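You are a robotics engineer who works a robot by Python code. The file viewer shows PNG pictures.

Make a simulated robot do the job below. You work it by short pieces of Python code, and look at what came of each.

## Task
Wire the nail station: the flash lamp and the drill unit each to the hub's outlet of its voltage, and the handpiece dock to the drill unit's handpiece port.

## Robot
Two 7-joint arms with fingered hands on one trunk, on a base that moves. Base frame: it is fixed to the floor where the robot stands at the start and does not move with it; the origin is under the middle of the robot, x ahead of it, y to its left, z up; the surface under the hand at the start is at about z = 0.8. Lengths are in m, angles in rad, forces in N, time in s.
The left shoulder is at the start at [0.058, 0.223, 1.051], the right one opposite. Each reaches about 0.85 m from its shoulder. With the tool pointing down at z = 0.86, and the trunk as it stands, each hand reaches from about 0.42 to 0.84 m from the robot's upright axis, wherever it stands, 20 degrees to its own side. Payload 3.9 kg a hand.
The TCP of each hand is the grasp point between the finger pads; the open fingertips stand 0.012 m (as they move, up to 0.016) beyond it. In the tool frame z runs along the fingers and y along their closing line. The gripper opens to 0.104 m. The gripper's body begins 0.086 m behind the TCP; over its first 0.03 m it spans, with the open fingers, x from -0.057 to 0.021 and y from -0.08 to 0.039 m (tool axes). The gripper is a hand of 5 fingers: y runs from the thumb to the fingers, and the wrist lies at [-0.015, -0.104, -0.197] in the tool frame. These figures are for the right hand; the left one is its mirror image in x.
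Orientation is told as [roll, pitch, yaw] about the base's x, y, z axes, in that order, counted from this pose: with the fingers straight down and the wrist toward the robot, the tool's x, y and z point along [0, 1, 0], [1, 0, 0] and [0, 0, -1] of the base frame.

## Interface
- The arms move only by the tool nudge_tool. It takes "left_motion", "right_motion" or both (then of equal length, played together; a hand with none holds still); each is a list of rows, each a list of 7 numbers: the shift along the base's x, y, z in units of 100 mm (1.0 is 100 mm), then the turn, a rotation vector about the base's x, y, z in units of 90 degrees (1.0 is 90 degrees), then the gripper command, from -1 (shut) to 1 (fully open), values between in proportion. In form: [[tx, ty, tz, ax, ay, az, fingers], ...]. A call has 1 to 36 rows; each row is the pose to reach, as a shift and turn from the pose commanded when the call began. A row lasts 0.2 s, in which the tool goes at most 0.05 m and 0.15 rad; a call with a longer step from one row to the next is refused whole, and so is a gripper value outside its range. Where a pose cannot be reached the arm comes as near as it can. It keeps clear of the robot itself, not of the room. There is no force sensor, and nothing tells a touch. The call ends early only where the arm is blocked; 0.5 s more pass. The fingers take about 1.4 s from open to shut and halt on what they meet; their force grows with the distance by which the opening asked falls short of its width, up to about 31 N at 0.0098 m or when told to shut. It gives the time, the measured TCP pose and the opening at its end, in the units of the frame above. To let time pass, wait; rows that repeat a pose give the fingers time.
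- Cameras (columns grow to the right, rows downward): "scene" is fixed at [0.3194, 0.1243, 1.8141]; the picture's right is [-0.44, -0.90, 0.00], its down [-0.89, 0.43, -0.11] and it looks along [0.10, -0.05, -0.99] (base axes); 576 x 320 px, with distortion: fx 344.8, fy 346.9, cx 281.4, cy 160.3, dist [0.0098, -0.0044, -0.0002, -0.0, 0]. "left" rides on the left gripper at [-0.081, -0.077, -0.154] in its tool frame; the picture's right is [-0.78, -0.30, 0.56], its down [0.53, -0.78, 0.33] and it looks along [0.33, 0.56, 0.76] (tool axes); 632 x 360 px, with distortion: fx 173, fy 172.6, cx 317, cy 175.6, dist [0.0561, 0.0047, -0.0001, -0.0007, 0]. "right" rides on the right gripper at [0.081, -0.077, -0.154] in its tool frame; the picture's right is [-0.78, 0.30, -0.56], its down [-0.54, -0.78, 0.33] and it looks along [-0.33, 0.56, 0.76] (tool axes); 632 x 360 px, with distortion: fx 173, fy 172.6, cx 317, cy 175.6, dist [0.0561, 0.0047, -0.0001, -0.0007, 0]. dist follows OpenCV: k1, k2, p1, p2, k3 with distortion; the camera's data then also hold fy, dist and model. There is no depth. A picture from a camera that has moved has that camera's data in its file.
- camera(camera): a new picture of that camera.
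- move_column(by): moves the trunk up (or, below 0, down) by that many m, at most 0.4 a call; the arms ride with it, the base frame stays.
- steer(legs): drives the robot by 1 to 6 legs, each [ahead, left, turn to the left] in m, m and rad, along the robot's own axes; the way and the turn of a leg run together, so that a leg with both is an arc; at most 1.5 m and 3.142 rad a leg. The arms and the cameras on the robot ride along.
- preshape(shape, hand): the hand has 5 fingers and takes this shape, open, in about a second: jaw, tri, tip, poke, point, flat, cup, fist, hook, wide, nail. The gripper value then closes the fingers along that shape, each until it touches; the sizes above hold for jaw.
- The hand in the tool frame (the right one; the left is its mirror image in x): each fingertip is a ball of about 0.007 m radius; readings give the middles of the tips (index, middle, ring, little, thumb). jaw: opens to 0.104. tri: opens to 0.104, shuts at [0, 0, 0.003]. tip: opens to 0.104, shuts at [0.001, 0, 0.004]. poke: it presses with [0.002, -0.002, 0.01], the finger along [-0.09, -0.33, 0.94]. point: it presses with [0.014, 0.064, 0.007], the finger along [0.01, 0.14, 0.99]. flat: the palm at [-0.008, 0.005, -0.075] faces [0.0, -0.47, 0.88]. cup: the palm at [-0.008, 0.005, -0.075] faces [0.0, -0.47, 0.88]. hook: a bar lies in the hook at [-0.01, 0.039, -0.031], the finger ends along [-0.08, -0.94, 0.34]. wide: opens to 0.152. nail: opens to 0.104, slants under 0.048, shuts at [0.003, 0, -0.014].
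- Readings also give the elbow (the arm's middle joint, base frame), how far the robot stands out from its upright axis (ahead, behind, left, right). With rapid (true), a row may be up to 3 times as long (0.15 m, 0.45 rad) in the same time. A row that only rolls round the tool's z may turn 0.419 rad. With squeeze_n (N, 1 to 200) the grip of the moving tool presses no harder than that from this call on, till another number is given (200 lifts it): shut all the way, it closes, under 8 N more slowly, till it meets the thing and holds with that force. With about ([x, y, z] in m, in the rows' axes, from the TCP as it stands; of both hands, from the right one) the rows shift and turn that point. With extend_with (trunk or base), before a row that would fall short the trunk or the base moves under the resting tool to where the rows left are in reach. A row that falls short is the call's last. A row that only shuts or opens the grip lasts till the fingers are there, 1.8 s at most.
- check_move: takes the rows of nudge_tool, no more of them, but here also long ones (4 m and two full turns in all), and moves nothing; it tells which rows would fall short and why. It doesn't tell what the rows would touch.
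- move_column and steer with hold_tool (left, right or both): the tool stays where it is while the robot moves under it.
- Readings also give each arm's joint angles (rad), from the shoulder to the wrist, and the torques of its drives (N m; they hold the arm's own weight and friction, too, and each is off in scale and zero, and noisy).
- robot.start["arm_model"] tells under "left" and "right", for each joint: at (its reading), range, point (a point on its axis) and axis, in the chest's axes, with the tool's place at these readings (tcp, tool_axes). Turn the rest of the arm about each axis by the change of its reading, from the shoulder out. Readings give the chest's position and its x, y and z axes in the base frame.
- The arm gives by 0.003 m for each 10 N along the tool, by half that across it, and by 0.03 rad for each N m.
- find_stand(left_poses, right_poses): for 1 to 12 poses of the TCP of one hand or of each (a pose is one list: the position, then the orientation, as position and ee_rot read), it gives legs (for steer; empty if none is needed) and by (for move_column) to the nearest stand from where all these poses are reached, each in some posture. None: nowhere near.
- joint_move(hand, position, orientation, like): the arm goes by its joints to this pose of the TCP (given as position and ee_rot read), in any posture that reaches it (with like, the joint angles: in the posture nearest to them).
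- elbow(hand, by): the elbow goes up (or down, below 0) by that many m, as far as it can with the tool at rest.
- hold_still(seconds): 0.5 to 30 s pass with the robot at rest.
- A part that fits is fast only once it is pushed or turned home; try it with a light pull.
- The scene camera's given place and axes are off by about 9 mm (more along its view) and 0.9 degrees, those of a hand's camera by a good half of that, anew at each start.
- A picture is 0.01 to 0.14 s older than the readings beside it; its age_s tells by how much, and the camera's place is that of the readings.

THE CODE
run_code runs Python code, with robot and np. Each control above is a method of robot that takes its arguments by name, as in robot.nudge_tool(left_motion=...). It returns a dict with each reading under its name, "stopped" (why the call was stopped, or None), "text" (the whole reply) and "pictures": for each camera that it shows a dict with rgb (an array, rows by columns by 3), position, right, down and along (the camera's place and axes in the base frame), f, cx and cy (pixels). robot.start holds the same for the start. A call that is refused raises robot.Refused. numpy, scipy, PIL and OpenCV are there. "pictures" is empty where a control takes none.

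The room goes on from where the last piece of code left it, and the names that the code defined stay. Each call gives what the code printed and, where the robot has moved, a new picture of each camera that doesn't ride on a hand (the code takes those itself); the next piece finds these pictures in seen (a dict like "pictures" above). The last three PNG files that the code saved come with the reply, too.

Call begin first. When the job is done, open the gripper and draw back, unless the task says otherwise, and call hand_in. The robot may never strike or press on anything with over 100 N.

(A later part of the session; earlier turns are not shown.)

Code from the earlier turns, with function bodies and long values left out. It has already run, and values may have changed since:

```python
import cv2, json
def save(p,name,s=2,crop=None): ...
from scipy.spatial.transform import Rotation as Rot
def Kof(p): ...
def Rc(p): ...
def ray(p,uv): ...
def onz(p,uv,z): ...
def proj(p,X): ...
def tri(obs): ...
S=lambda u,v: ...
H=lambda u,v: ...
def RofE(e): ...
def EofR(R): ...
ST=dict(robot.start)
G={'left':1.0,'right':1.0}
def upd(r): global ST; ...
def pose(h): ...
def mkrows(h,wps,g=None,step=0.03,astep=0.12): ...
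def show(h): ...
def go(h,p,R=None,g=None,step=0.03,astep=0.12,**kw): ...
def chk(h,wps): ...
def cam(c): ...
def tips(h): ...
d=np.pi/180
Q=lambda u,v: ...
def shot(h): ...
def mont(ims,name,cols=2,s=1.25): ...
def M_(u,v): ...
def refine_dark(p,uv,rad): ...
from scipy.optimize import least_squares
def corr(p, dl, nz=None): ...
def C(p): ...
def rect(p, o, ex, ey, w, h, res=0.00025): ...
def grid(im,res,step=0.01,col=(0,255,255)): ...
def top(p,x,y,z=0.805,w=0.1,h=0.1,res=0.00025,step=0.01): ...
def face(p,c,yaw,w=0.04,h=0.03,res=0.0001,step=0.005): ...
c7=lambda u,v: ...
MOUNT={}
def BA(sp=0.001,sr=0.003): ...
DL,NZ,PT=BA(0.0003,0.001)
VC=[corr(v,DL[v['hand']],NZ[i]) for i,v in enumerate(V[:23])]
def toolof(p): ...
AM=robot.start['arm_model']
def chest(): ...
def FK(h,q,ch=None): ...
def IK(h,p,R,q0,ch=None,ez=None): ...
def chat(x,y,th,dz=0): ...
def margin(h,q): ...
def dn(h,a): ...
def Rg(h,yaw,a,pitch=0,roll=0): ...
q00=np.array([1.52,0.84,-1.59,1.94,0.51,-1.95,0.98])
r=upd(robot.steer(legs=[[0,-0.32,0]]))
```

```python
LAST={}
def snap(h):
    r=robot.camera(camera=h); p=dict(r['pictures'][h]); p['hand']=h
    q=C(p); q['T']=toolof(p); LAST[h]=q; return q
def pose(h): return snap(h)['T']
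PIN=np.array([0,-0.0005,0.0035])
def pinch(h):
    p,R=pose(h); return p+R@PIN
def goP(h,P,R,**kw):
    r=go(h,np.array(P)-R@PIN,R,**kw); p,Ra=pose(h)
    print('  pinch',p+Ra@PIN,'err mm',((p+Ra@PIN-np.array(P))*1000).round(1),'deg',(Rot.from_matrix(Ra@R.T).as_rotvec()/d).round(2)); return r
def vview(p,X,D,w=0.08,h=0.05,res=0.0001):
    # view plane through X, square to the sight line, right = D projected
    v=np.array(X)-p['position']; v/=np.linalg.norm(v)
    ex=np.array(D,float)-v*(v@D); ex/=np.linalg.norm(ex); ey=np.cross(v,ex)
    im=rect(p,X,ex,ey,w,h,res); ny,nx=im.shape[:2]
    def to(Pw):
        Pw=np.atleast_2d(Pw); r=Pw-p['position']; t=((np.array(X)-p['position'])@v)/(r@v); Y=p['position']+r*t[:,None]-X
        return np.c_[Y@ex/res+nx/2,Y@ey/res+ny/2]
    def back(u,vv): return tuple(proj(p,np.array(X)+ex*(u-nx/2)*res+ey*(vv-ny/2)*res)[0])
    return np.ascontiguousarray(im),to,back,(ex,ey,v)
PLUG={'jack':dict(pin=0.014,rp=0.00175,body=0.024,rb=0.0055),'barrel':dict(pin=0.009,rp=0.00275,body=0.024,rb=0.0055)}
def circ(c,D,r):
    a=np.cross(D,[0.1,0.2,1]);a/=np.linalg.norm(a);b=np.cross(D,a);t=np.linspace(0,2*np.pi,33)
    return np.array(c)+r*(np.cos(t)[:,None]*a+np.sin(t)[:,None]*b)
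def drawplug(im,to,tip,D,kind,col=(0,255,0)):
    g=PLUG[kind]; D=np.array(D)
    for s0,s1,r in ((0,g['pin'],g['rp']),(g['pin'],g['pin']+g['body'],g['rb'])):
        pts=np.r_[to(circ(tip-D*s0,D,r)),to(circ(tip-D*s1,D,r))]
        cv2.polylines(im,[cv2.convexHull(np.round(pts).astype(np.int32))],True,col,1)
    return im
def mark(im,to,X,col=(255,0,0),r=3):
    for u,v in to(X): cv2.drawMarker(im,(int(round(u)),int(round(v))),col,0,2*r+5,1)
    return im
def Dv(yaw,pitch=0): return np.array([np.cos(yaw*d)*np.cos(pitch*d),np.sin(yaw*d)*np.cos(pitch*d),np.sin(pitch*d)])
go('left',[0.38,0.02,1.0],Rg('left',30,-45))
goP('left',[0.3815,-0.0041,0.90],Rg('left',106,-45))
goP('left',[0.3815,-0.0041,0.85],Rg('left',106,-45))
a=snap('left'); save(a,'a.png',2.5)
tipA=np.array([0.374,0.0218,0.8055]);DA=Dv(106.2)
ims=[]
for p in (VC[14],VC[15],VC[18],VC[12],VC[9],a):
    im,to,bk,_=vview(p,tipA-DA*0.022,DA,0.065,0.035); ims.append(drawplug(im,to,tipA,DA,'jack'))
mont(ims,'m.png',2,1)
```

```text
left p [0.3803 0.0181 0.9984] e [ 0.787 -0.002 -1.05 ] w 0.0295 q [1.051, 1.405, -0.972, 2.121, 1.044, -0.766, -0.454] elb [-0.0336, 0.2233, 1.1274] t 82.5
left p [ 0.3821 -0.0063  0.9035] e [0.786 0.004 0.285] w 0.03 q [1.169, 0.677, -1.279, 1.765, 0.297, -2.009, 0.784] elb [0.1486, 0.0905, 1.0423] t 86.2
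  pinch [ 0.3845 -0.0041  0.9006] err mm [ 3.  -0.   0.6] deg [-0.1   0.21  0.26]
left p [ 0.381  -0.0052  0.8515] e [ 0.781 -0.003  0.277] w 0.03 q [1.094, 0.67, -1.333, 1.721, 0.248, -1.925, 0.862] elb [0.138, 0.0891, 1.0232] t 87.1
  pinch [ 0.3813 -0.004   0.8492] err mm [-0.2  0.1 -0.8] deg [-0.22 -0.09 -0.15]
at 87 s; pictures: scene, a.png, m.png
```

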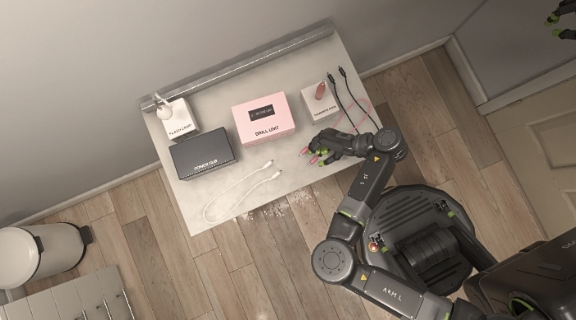

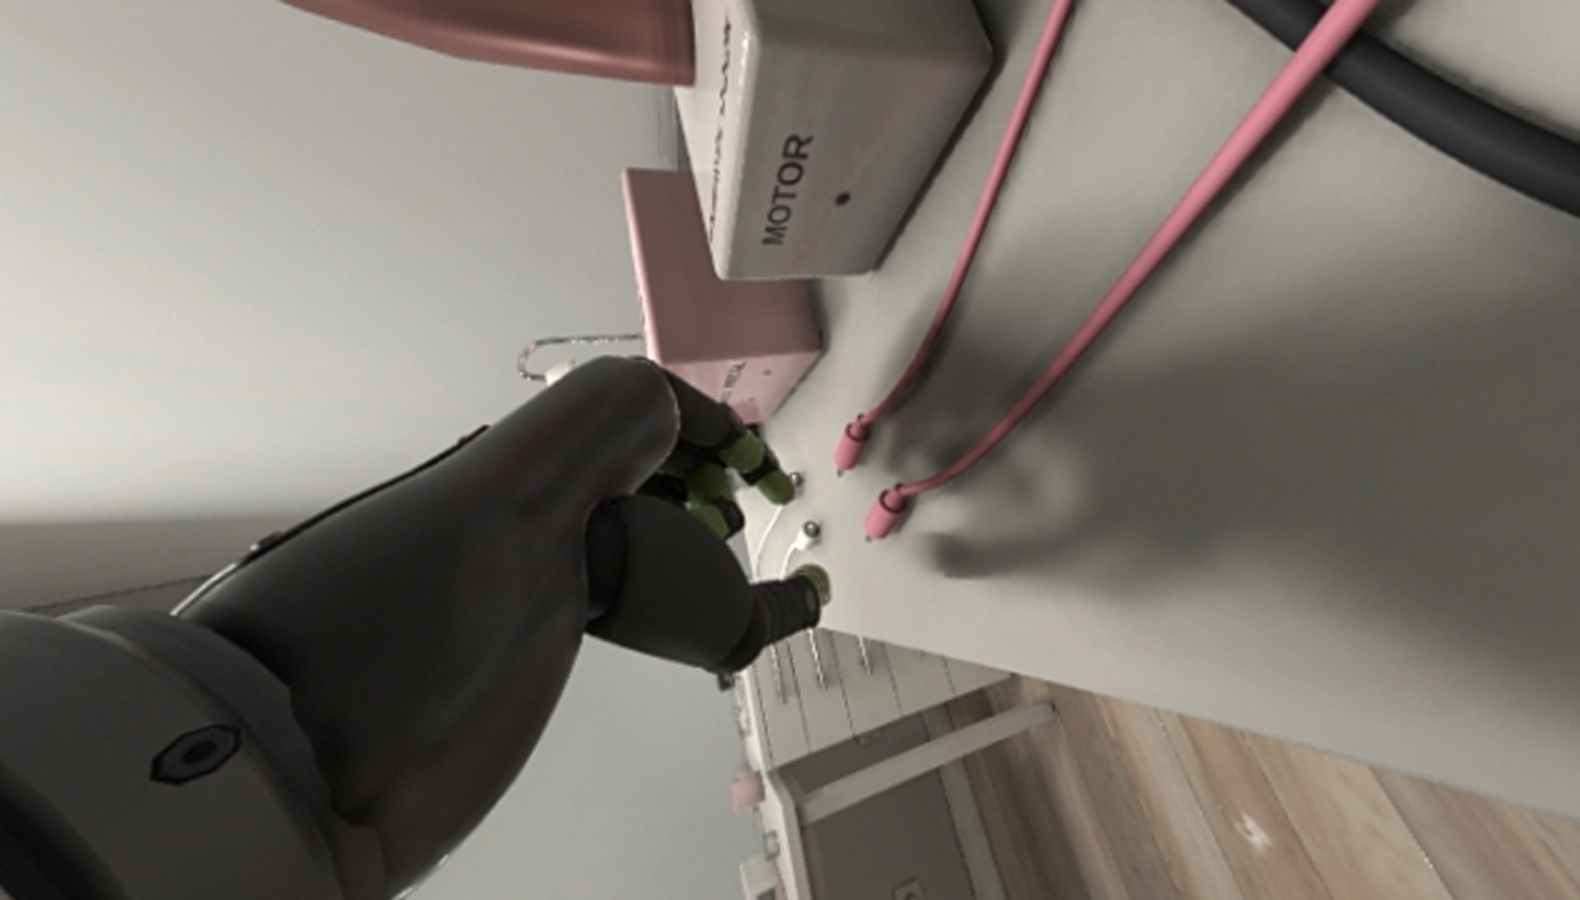

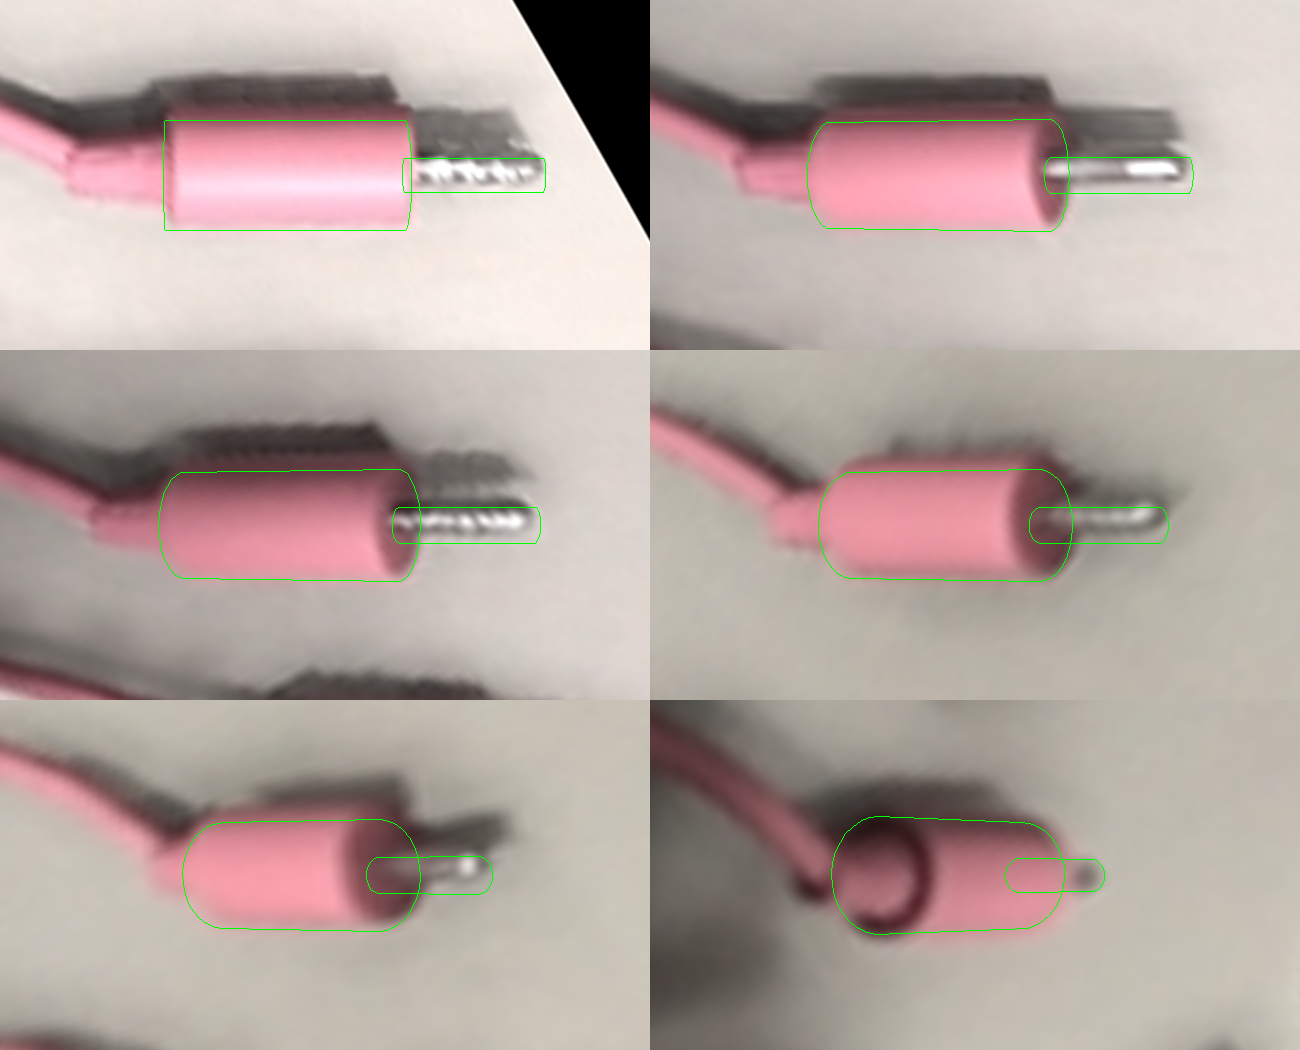

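```python
PLUG['jack'].update(rb=0.006,body=0.0235);PLUG['barrel'].update(rb=0.006,body=0.0235)
upd(robot.nudge_tool(left_motion=[[0,0,0,0,0,0,-0.58]])); G['left']=-0.58
goP('left',[0.3813,-0.0041,0.82],Rg('left',106,-45),step=0.015)
goP('left',[0.3813,-0.0041,0.8065],Rg('left',106,-45),step=0.005)
tips('left')
a=snap('left'); save(a,'a.png',7,(255,150,385,270))
```

```text
left p [ 0.3812 -0.0051  0.8229] e [ 0.792 -0.002  0.277] w 0.0206 q [1.051, 0.648, -1.356, 1.667, 0.209, -1.881, 0.887] elb [0.1318, 0.082, 1.0118] t 88.8
  pinch [ 0.3817 -0.0034  0.8201] err mm [0.4 0.7 0.1] deg [ 0.47  0.04 -0.22]
left p [ 0.3808 -0.0064  0.8115] e [0.782 0.    0.288] w 0.0208 q [1.03, 0.639, -1.353, 1.644, 0.201, -1.864, 0.906] elb [0.1316, 0.0818, 1.0054] t 89.7
  pinch [ 0.3805 -0.0045  0.8085] err mm [-0.8 -0.4  2. ] deg [-0.18 -0.17  0.39]
left tip 0.0208 [[0.0002, 0.0184, 0.0039], [0.0096, -0.0043, -0.0474], [0.0256, -0.0069, -0.0554], [0.036, -0.0076, -0.062], [0.0001, -0.0192, 0.0034]]
at 90 s; pictures: scene, a.png
```

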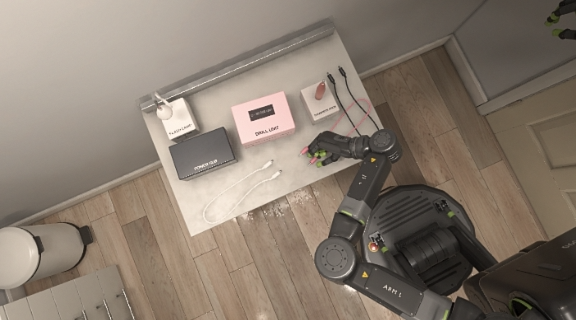

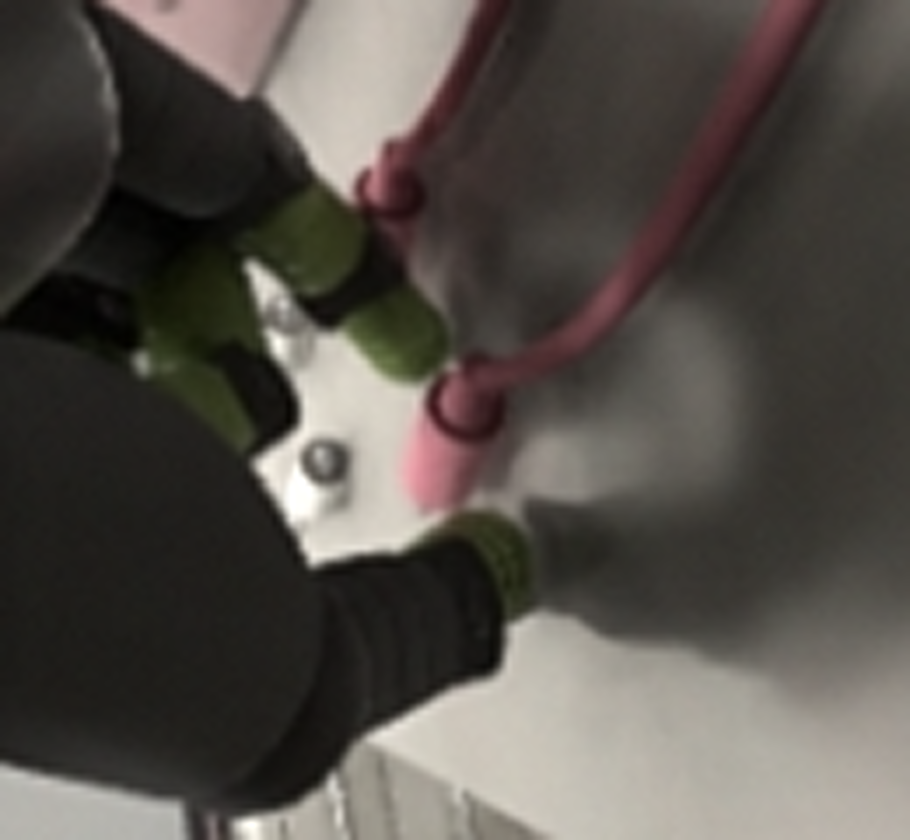

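```python
def rel(h,dp,rv=(0,0,0),n=1,hold=0,g=None,about=None,**kw):
    g=G[h] if g is None else g
    rows=[[float(x) for x in np.r_[np.array(dp)*10*(i/n),np.array(rv)*d/(np.pi/2)*(i/n),g]] for i in range(1,n+1)]
    rows+= [rows[-1]]*hold
    if about is not None: kw['about']=[float(x) for x in about]
    r=upd(robot.nudge_tool(**{h+'_motion':rows},**kw)); G[h]=g
    p,R=pose(h); print(h,'pinch',p+R@PIN,'e',(EofR(R)/d).round(2),'w',ST[h+'_grip_width'],'tq',ST[h+'_joint torques']); return r
rel('left',[0,0,0]);
rel('left',[0.0005,0,-0.002],hold=2);
rel('left',[0,0,-0.001],hold=2);
tips('left')
a=snap('left'); save(a,'a.png',7,(255,150,385,270))
```

```text
left pinch [ 0.3805 -0.0046  0.8084] e [44.79 -0.16 16.39] w 0.0209 tq [16.68, 0.68, 5.64, 3.08, -0.63, 0.02, 0.09]
left pinch [ 0.3812 -0.0039  0.8078] e [44.85 -0.51 16.53] w 0.0219 tq [13.81, 0.66, 3.8, 3.2, 0.69, 0.28, 0.16]
left pinch [ 0.3801 -0.0051  0.8077] e [44.98 -0.46 16.56] w 0.0205 tq [13.72, 0.04, 3.92, 2.5, 0.44, 0.67, 0.19]
left tip 0.0205 [[-0.0002, 0.0135, 0.0031], [0.0082, -0.0042, -0.0501], [0.0248, -0.007, -0.0579], [0.0362, -0.0085, -0.0633], [0.0011, -0.0154, 0.0018]]
at 92 s; pictures: scene, a.png
```

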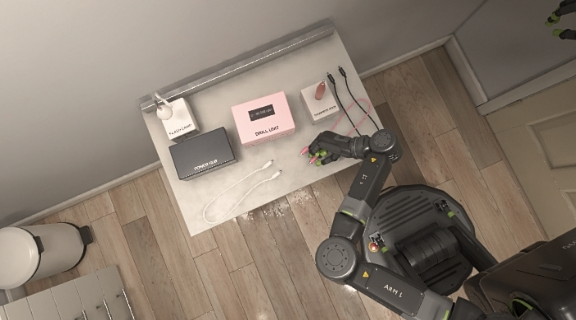

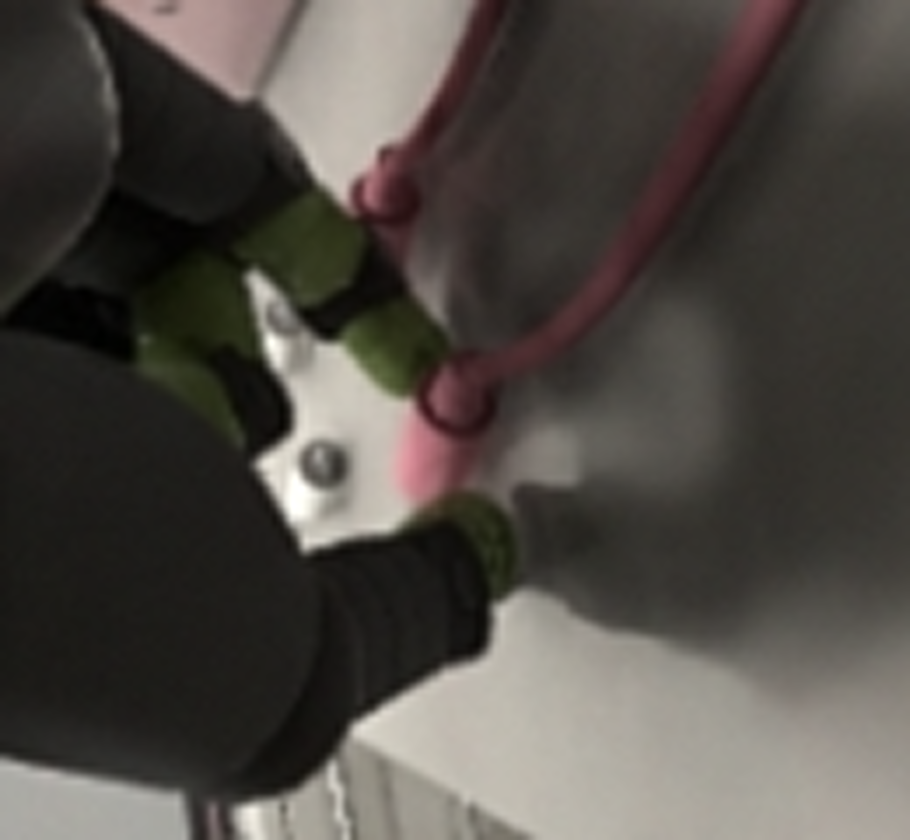

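```python
rel('left',[0,0,0.0015]);
rel('left',[0,0,0],g=-1,squeeze_n=15); tips('left')
a=snap('left')
rel('left',[0,0,0.025],n=4); tips('left')
b=snap('left')
mont([x['rgb'][150:270,255:385] for x in (a,b)],'a.png',2,6)
```

```text
left pinch [ 0.3801 -0.0052  0.8078] e [45.   -0.4  16.55] w 0.0206 tq [14.98, 0.35, 4.52, 2.87, 0.4, 0.47, 0.13]
left pinch [ 0.3807 -0.004   0.8079] e [44.91 -0.33 16.43] w 0.017 tq [14.89, 1.15, 5.23, 3.2, 0.2, -0.04, 0.08]
left tip 0.017 [[-0.001, 0.0118, 0.0019], [0.008, -0.0044, -0.0551], [0.0251, -0.0064, -0.0624], [0.0367, -0.0073, -0.0684], [0.0003, -0.0094, 0.0007]]
left pinch [ 0.3801 -0.0048  0.8308] e [44.7  -0.05 16.38] w 0.0137 tq [19.14, 1.32, 7.04, 3.39, -1.09, -0.28, 0.01]
left tip 0.0137 [[-0.0014, 0.0126, 0.003], [0.009, -0.0025, -0.0593], [0.0251, -0.0039, -0.0654], [0.0372, -0.0051, -0.0705], [0.0004, -0.0099, 0.0024]]
at 95 s; pictures: scene, a.png
```

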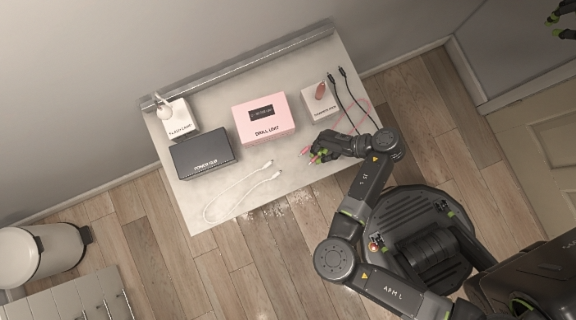

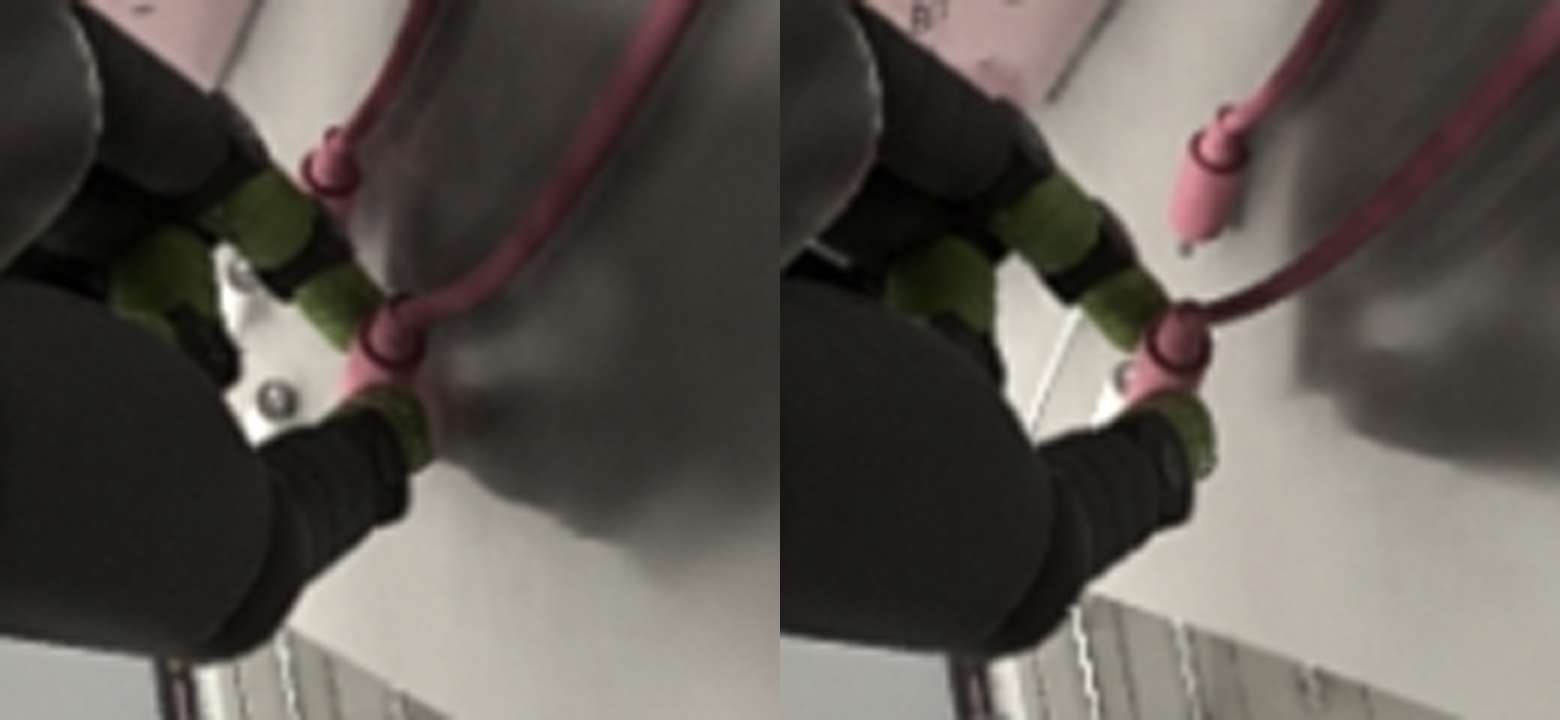

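```python
YAW={'dhp':-9.6,'d24':-9.6}
def path(h,wps,step=0.02,astep=0.1,**kw):
    rows=mkrows(h,[(np.array(P)-R@PIN,R) for P,R in wps],None,step,astep)
    assert len(rows)<=36,len(rows)
    r=upd(robot.nudge_tool(**{h+'_motion':rows},**kw)); show(h); print('  pinch',pinch(h)); return r
Dd=Dv(-9.6)
path('left',[([0.381,-0.004,0.86],Rg('left',106,-45)),([0.40,0.05,0.865],Rg('left',50,-45)),(PT['dhp']-Dd*0.055+[0,0,0.03],Rg('left',-9.6,-45))])
goP('left',PT['dhp']-Dd*0.047+[0,0,0.003],Rg('left',-9.6,-45),step=0.01)
tips('left')
a=snap('left'); save(a,'a.png',2.5)
```

```text
left p [0.4304 0.0958 0.8597] e [ 0.787 -0.003 -1.738] w 0.0101 q [1.187, 1.194, -1.415, 1.189, 2.557, -0.937, -2.532] elb [0.0316, 0.2005, 1.1] t 99.8
  pinch [0.4335 0.0972 0.8586]
left p [0.4409 0.0945 0.8334] e [ 0.787 -0.002 -1.737] w 0.0 q [1.051, 1.117, -1.262, 1.094, 2.492, -0.958, -2.555] elb [0.0431, 0.1848, 1.078] t 102.0
  pinch [0.4425 0.096  0.8327] err mm [0.1 1.2 0.7] deg [-0.22 -0.    0.13]
left tip 0.0 [[-0.0025, 0.004, 0.0041], [0.0086, -0.0022, -0.0566], [0.0254, -0.0047, -0.0638], [0.0362, -0.0061, -0.0687], [0.0029, -0.003, 0.003]]
at 102 s; pictures: scene, a.png
```

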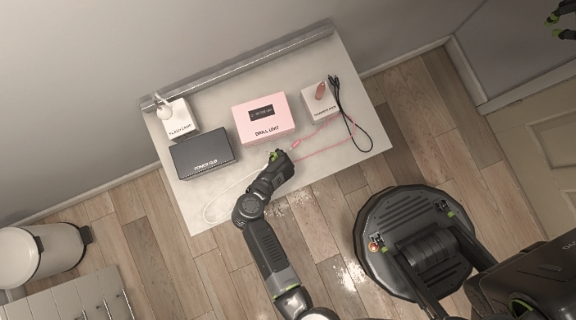

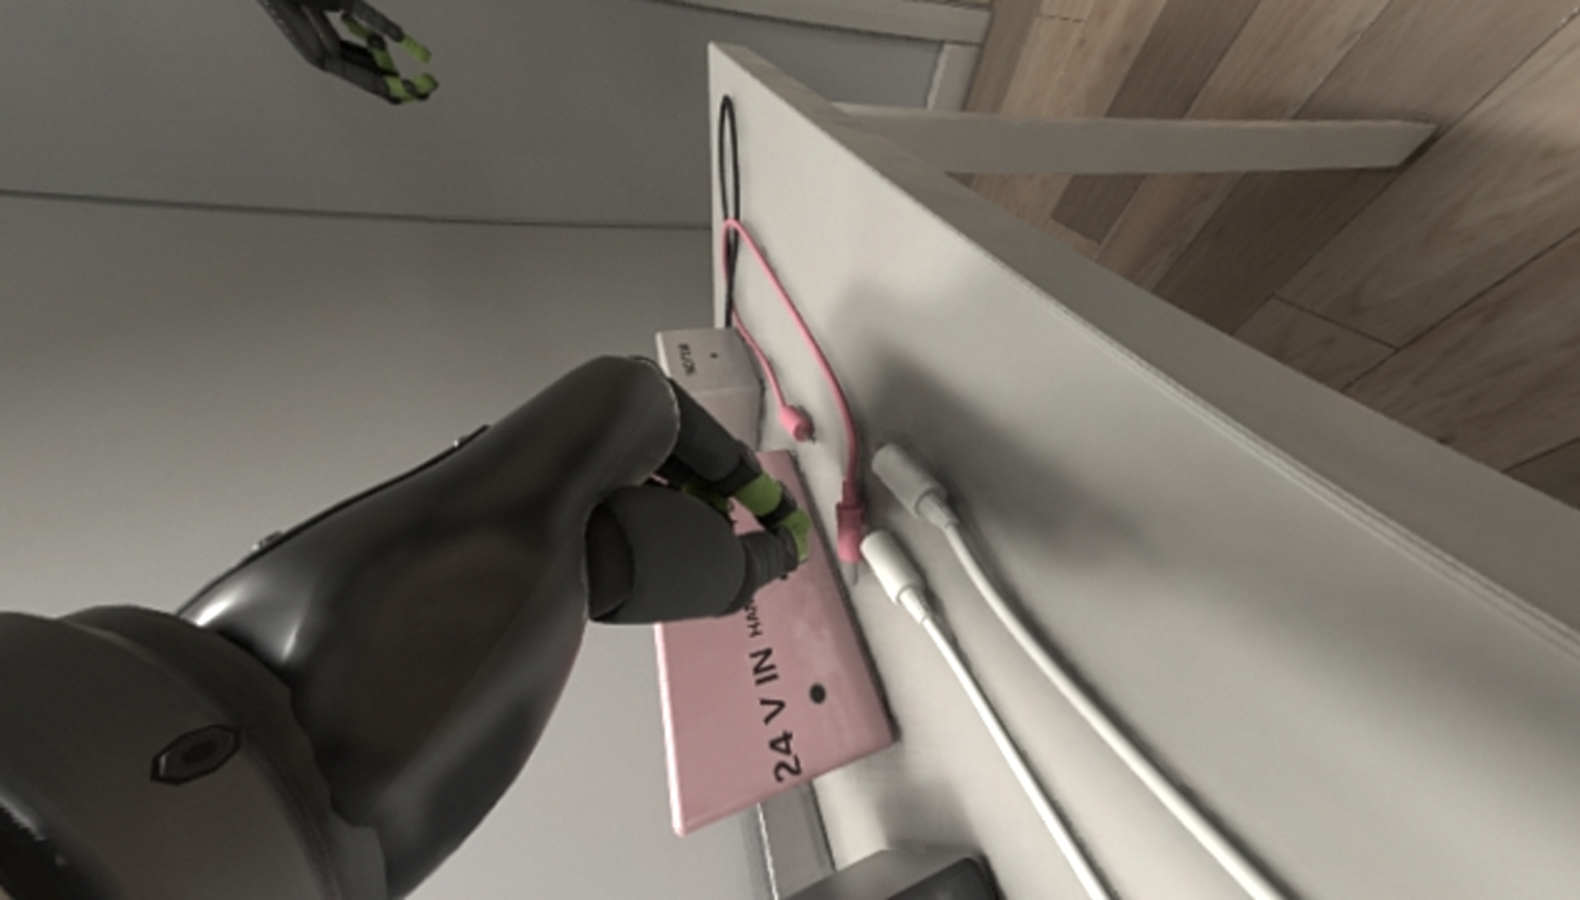

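```python
rel('left',[-0.02,0,0.08],n=4,g=-0.58)
HS=np.array([[0,0,-0.008,0.018],[0,0.025,-0.025,0.02],[0,-0.03,-0.035,0.02],[-0.028,0.015,-0.055,0.032],[-0.005,0.01,-0.07,0.03],[-0.017,-0.02,-0.095,0.044],[-0.015,-0.06,-0.14,0.043],[-0.015,-0.104,-0.197,0.055],[0.086,-0.085,-0.165,0.026],[0.04,-0.088,-0.168,0.016]])
def hsph(h,p,R):
    S_=HS.copy()
    if h=='left': S_[:,0]*=-1
    return np.c_[S_[:,:3]@R.T+p,S_[:,3]]
def asph(h,q,ch=None):
    p,R,pts,_=FK(h,q,ch)
    A=[np.r_[pts[5]+(pts[3]-pts[5])*t,0.052] for t in (0.2,0.4,0.6,0.8,1.0)]+[np.r_[pts[3]+(pts[1]-pts[3])*t,0.06] for t in (0.25,0.5)]
    return np.r_[hsph(h,p,R),A]
BOX={'table':([0.535,0.08,0.77],[0.2,0.335,0.03],0),'wall':([0.83,0,1.0],[0.1,2,1],0),'upstand':([0.725,0.08,0.82],[0.012,0.335,0.03],0),
 'hub':([0.5355,0.272,0.835],[0.048,0.081,0.036],-6.2),'drill':([0.5415,0.078,0.845],[0.053,0.076,0.046],-9.6),'dock':([0.517,-0.09,0.835],[0.048,0.04,0.036],-3),
 'handpiece':([0.529,-0.092,0.93],[0.013,0.013,0.072],0),'lamp':([0.657,0.295,0.833],[0.048,0.04,0.033],-3),'lamphead':([0.66,0.295,0.985],[0.042,0.025,0.035],0),'neck':([0.693,0.294,0.92],[0.006,0.006,0.06],0)}
def boxd(Sp,b):
    c,hs,yw=b; L=(Sp[:,:3]-c)@Rot.from_euler('z',yw*d).as_matrix(); e=np.abs(L)-hs
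    return np.linalg.norm(np.maximum(e,0),axis=1)+np.minimum(e.max(1),0)-Sp[:,3]
def other(h): return 'left' if h=='right' else 'right'
def clear(Sp,osph=None,names=False):
    ds={k:boxd(Sp,b) for k,b in BOX.items()}
    if osph is not None: ds['other']=(np.linalg.norm(Sp[:,None,:3]-osph[None,:,:3],axis=2)-Sp[:,None,3]-osph[None,:,3]).min(1)
    if names: return {k:(round(float(v.min()),3),int(v.argmin())) for k,v in ds.items() if v.min()<0.03}
    return np.min(list(ds.values()),0)
def qnow(h): return np.array(ST[h+'_joint angles'])
def camof(h,p,R):
    m=corr(MOUNT[h],DL[h]); return p+R@m['position'],R@Rc(m)
def planview(h,cpos,target,osph=None,tries=6,clr=0.025,seed=0,ch=None,q0=None):
    lo,hi=np.array(AM[h]['range']).T; q0=qnow(h) if q0 is None else q0; sg=1 if h=='right' else -1
    if osph is None: osph=asph(other(h),qnow(other(h)))
    m=corr(MOUNT[h],DL[h]); mo,mR=m['position'],Rc(m); cp,cR=ch or chest()
    def f(q):
        p,R,pts,_=FK(h,q,ch); o=p+R@mo; c=(np.array(target)-o)@(R@mR); c/=np.linalg.norm(c)
        ax=np.arctan2(sg*c[0],c[2]); ay=np.arctan2(c[1],np.hypot(c[0],c[2]))
        Sp=asph(h,q,ch); L=(Sp[:,:3]-cp)@cR
        body=np.maximum(np.abs(L[:,0])-0.13,np.abs(L[:,1])-0.17)-Sp[:,3]
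        return np.r_[(o-cpos)*30,max(0,ax+15*d)*10,max(0,-45*d-ax)*10,max(0,abs(ay)-24*d)*10,np.maximum(0,clr-clear(Sp,osph))*150,np.maximum(0,0.02-body[:-1])*50,np.maximum(0,0.35-np.minimum(q-lo,hi-q))*4,(q-q0)*0.08]
    rs=np.random.RandomState(seed); best=None
    for t in range(tries):
        s=least_squares(f,np.clip(q0+(rs.randn(7)*0.6 if t else 0),lo+.01,hi-.01),bounds=(lo,hi),max_nfev=40)
        if best is None or s.cost<best.cost: best=s
    q=best.x; p,R,pts,_=FK(h,q,ch)
    print('view cost',round(best.cost,3),'q',q.round(2),'tcp',p,'e',(EofR(R)/d).round(0),'cam',camof(h,p,R)[0],'clear',clear(asph(h,q,ch),osph,True))
    return p,R,q
def pathclear(h,wps):
    p0,Ra=pose(h); osph=asph(other(h),qnow(other(h))); worst={}
    for row in mkrows(h,wps,None,0.015,0.08):
        p=p0+np.array(row[:3])/10; R=Rot.from_rotvec(np.array(row[3:6])*np.pi/2).as_matrix()@Ra
        for k,v in clear(hsph(h,p,R),osph,True).items():
            if k not in worst or v[0]<worst[k][0]: worst[k]=v
    print('path clearance',worst); return worst
go('left',[0.38,0.0,1.02],Rg('left',-45,-45))
go('left',[0.36,-0.15,1.05],RofE([0,0,0]))
tg=pinch('left')+[0,0,0.01]
pv=planview('right',tg+[0,-0.09,0.0],tg); pathclear('right',[pv[:2]]); chk('right',[pv[:2]]);
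```

```text
left pinch [0.4215 0.0959 0.9115] e [ 45.04  -0.16 -99.49] w 0.0214 tq [13.39, 3.35, 8.35, 1.33, 1.44, 0.29, 0.03]
left p [ 0.3807 -0.0007  1.0195] e [ 0.784  0.01  -2.362] w 0.0214 q [1.405, 1.11, -1.183, 1.285, 2.377, -1.571, -2.417] elb [0.0633, 0.1847, 1.1273] t 107.4
left p [ 0.361  -0.1502  1.05  ] e [ 0.003 -0.002  0.004] w 0.0214 q [1.74, 0.85, -1.407, 2.04, 1.152, -1.518, 1.176] elb [0.1346, 0.1357, 1.1875] t 112.7
view cost 0.008 q [ 0.97  0.18 -1.14  1.45  1.48 -0.79  1.3 ] tcp [ 0.3087 -0.1242  0.921 ] e [78. 34. 25.] cam [ 0.3603 -0.2423  1.0575] clear {}
path clearance {}
every row is in reach
right fingertips at the last pose, as now bent (base frame): [[0.317, -0.11, 0.92], [0.311, -0.118, 0.906], [0.321, -0.181, 0.915], [0.317, -0.191, 0.907], [0.296, -0.123, 0.928]]
at 113 s; pictures: scene
```

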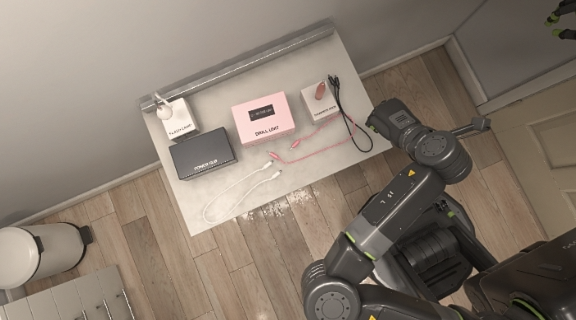

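```python
go('right',pv[0],pv[1])
ims=[]
for sh in ['tip','nail','jaw','tri']:
    upd(robot.preshape(shape=sh,hand='left')); G['left']=1
    rel('left',[0,0,0],g=-0.75); tips('left')
    b=snap('right'); p,R=pose('left')
    im,to,bk,_=vview(b,p+R@[0,0,-0.02],R[:,1],0.12,0.09,0.00016)
    for t in np.array(ST['left_fingertips']): mark(im,to,p+R@t)
    mark(im,to,p,(0,0,255)); 
    for zz in (0.01,-0.01,-0.02): mark(im,to,p+R@[0,0,zz],(0,255,255),1)
    ims.append(im)
mont(ims,'m.png',2,1); save(b,'a.png',2)
```

```text
right p [ 0.3092 -0.121   0.9207] e [1.355 0.588 0.435] w 0.0109 q [0.965, 0.178, -1.127, 1.456, 1.456, -0.799, 1.311] elb [0.1691, -0.5861, 0.9645] t 116.7
left pinch [ 0.3608 -0.1508  1.0467] e [ 0.23 -0.05  0.27] w 0.0146 tq [17.6, -1.28, 8.02, -0.26, -0.88, 0.37, 0.05]
left tip 0.0146 [[-0.0012, 0.013, 0.0038], [0.0086, -0.0028, -0.0469], [0.0252, -0.0065, -0.055], [0.0358, -0.0076, -0.061], [0.0, -0.0154, 0.0024]]
left pinch [ 0.3608 -0.1507  1.0467] e [ 0.23 -0.04  0.3 ] w 0.0139 tq [17.05, -1.11, 7.82, -0.16, -0.89, 0.43, 0.03]
left nail 0.0139 [[-0.0034, 0.0128, -0.0145], [0.0094, -0.0036, -0.0482], [0.0254, -0.0071, -0.056], [0.0367, -0.0076, -0.0624], [-0.0028, -0.0139, -0.0149]]
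left pinch [ 0.3608 -0.1507  1.0467] e [ 0.23 -0.04  0.3 ] w 0.0129 tq [17.28, -1.05, 7.96, 0.0, -0.92, 0.44, 0.03]
left jaw 0.0129 [[-0.0061, 0.0129, 0.004], [0.0105, 0.014, 0.0043], [0.0266, 0.0144, -0.0004], [0.042, 0.0167, -0.0121], [0.0002, -0.0147, 0.0027]]
left pinch [ 0.3608 -0.1507  1.0467] e [ 0.23 -0.04  0.3 ] w 0.0123 tq [17.23, -1.08, 8.02, -0.02, -0.92, 0.45, 0.04]
left tri 0.0123 [[-0.0081, 0.0137, 0.0039], [0.0091, 0.0128, 0.0038], [0.0251, -0.007, -0.0553], [0.036, -0.0084, -0.0613], [-0.0002, -0.014, 0.0031]]
at 130 s; pictures: scene, m.png, a.png
```

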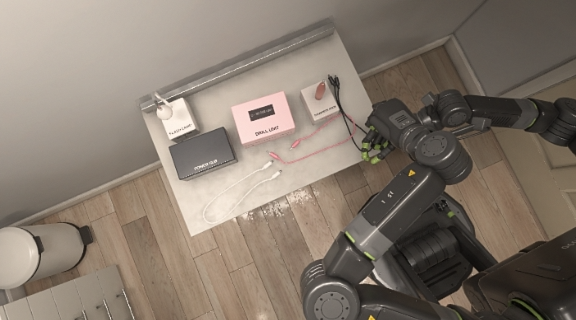

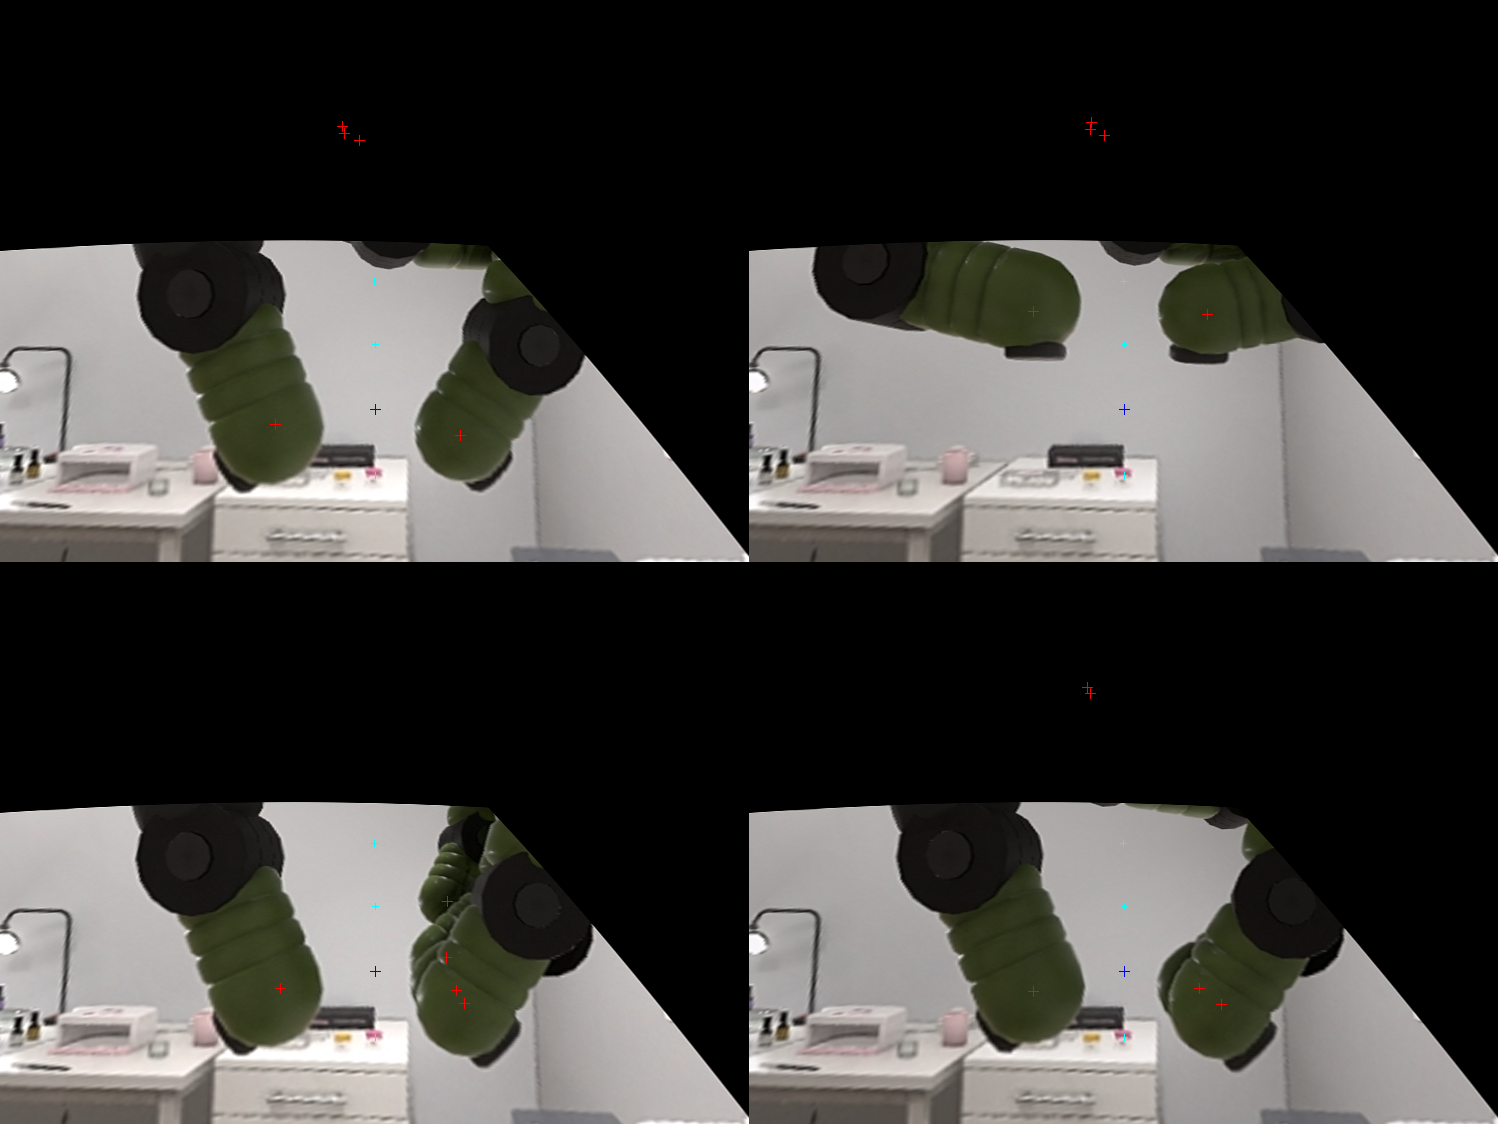

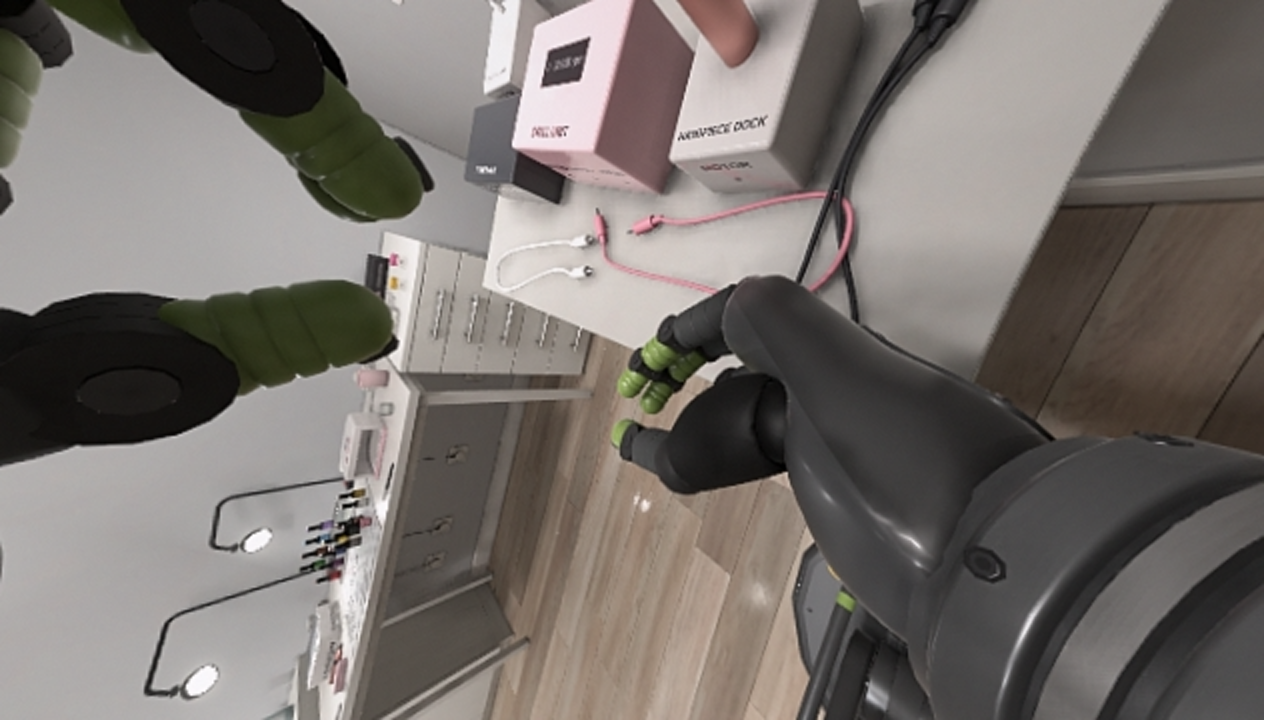

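```python
print(chest())
CH1=chest()
def chat(x,y,th,dz=0):
    Rz=Rot.from_euler('z',th*d).as_matrix()
    return (np.array([x,y,1.1575+dz])+Rz@[-0.0176,0,0],Rz@CH1[1])
def bestIK(h,p,R,ch,n=6,seed=0):
    lo,hi=np.array(AM[h]['range']).T; rs=np.random.RandomState(seed); out=[]
    for t in range(n):
        q0=np.array([1.3,0.8,-1.3,1.6,rs.uniform(-2.5,2.5),rs.uniform(-1.5,1.5),rs.uniform(-2.5,2.5)])
        def f(q):
            a,b,pts,_=FK(h,q,ch)
            return np.r_[(a-p)*30,Rot.from_matrix(b@R.T).as_rotvec()*6,np.maximum(0,0.7-np.minimum(q-lo,hi-q))*0.1]
        s=least_squares(f,q0,bounds=(lo,hi),max_nfev=40)
        a,b,pts,_=FK(h,s.x,ch)
        if np.linalg.norm(a-p)<0.002: out.append((round(float(margin(h,s.x)),2),s.x.round(2),pts[3].round(2)))
    out.sort(key=lambda x:-x[0]); return out
for bx,by,th,dz in ((-0.12,0.1,0,0),(-0.12,0.25,0,0),(-0.12,0.25,0,0.1),(-0.1,0.3,-20,0.1)):
    ch=chat(bx,by,th,dz)
    for nm,yaw,p in (('dock',-3,[0.455,-0.087,0.815]),('hp',-10,[0.475,0.089,0.815]),('pick',110,[0.43,0.0,0.795])):
        o=bestIK('right',np.array(p),Rg('right',yaw,90),ch)
        print(bx,by,th,dz,nm,o[0] if o else None)
```

```text
(array([-0.1334, -0.3206,  1.1567]), array([[ 0.9986, -0.0012,  0.0534],
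       [ 0.0012,  1.    ,  0.0013],
       [-0.0535, -0.0012,  0.9986]]))
-0.12 0.1 0 0 dock (0.35, array([ 1.55,  0.16, -2.01,  0.94, -1.79,  1.66, -0.7 ]), array([ 0.23, -0.16,  1.13]))
-0.12 0.1 0 0 hp None
-0.12 0.1 0 0 pick (0.93, array([ 1.2 ,  0.59, -1.48,  1.58,  0.75, -0.94,  0.83]), array([ 0.16, -0.29,  1.04]))
-0.12 0.25 0 0 dock (0.44, array([ 1.56,  0.49, -1.98,  1.07, -1.92,  1.57, -0.85]), array([ 0.2 , -0.11,  1.13]))
-0.12 0.25 0 0 hp (0.3, array([ 1.48, -0.03, -1.95,  0.54, -1.79,  1.71, -0.79]), array([0.22, 0.06, 1.1 ]))
-0.12 0.25 0 0 pick (0.93, array([ 1.23,  0.92, -1.53,  1.58,  1.01, -0.72,  0.52]), array([ 0.1 , -0.22,  1.08]))
-0.12 0.25 0 0.1 dock (0.58, array([ 1.33,  0.38, -1.91,  0.8 , -2.03,  1.43, -0.89]), array([ 0.2 , -0.08,  1.16]))
-0.12 0.25 0 0.1 hp None
-0.12 0.25 0 0.1 pick (1.08, array([ 1.02,  0.8 , -1.48,  1.36,  0.9 , -0.55,  0.49]), array([ 0.1 , -0.19,  1.12]))
-0.1 0.3 -20 0.1 dock None
-0.1 0.3 -20 0.1 hp None
-0.1 0.3 -20 0.1 pick (0.79, array([ 1.12,  0.39, -1.53,  0.98,  1.33, -0.55, -0.11]), array([ 0.06, -0.11,  1.11]))
at 130 s; pictures: none, as the robot has not moved
```

```python
rb=b
go('right',[0.30,-0.40,0.98],RofE([0,-20*d,20*d]))
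upd(robot.preshape(shape='tip',hand='left')); G['left']=1
rel('left',[0,0,0],g=-0.58)
go('left',[0.40,0.02,0.98],Rg('left',70,-60))
goP('left',[0.42,0.07,0.88],Rg('left',60,-50))
a=snap('left')
mont([top(a,0.42,0.05,w=0.16,h=0.12,res=0.00022),top(rb,0.42,0.05,w=0.16,h=0.12,res=0.00022)],'m.png',2,1)
```

```text
right p [ 0.3    -0.4011  0.9812] e [-0.006 -0.349  0.351] w 0.0109 q [1.375, 0.82, -1.408, 2.438, 0.497, -1.37, 1.29] elb [0.1381, -0.7714, 1.1035] t 133.4
left pinch [ 0.3611 -0.151   1.0467] e [ 0.28 -0.04  0.3 ] w 0.0221 tq [16.56, -0.75, 7.95, -0.23, -0.92, 0.54, -0.03]
left p [0.3971 0.0223 0.9805] e [ 0.52  -0.004 -0.348] w 0.0221 q [1.604, 1.15, -1.567, 2.004, 0.813, -1.223, 0.466] elb [0.056, 0.1915, 1.1599] t 139.2
left p [0.4204 0.0666 0.8834] e [ 0.694  0.008 -0.523] w 0.0221 q [1.381, 1.178, -1.655, 1.873, 0.469, -0.894, 0.408] elb [0.0402, 0.1969, 1.1287] t 141.1
  pinch [0.4218 0.0679 0.881 ] err mm [ 1.8 -2.1  1. ] deg [-0.12  0.41  0.07]
at 141 s; pictures: scene, m.png
```

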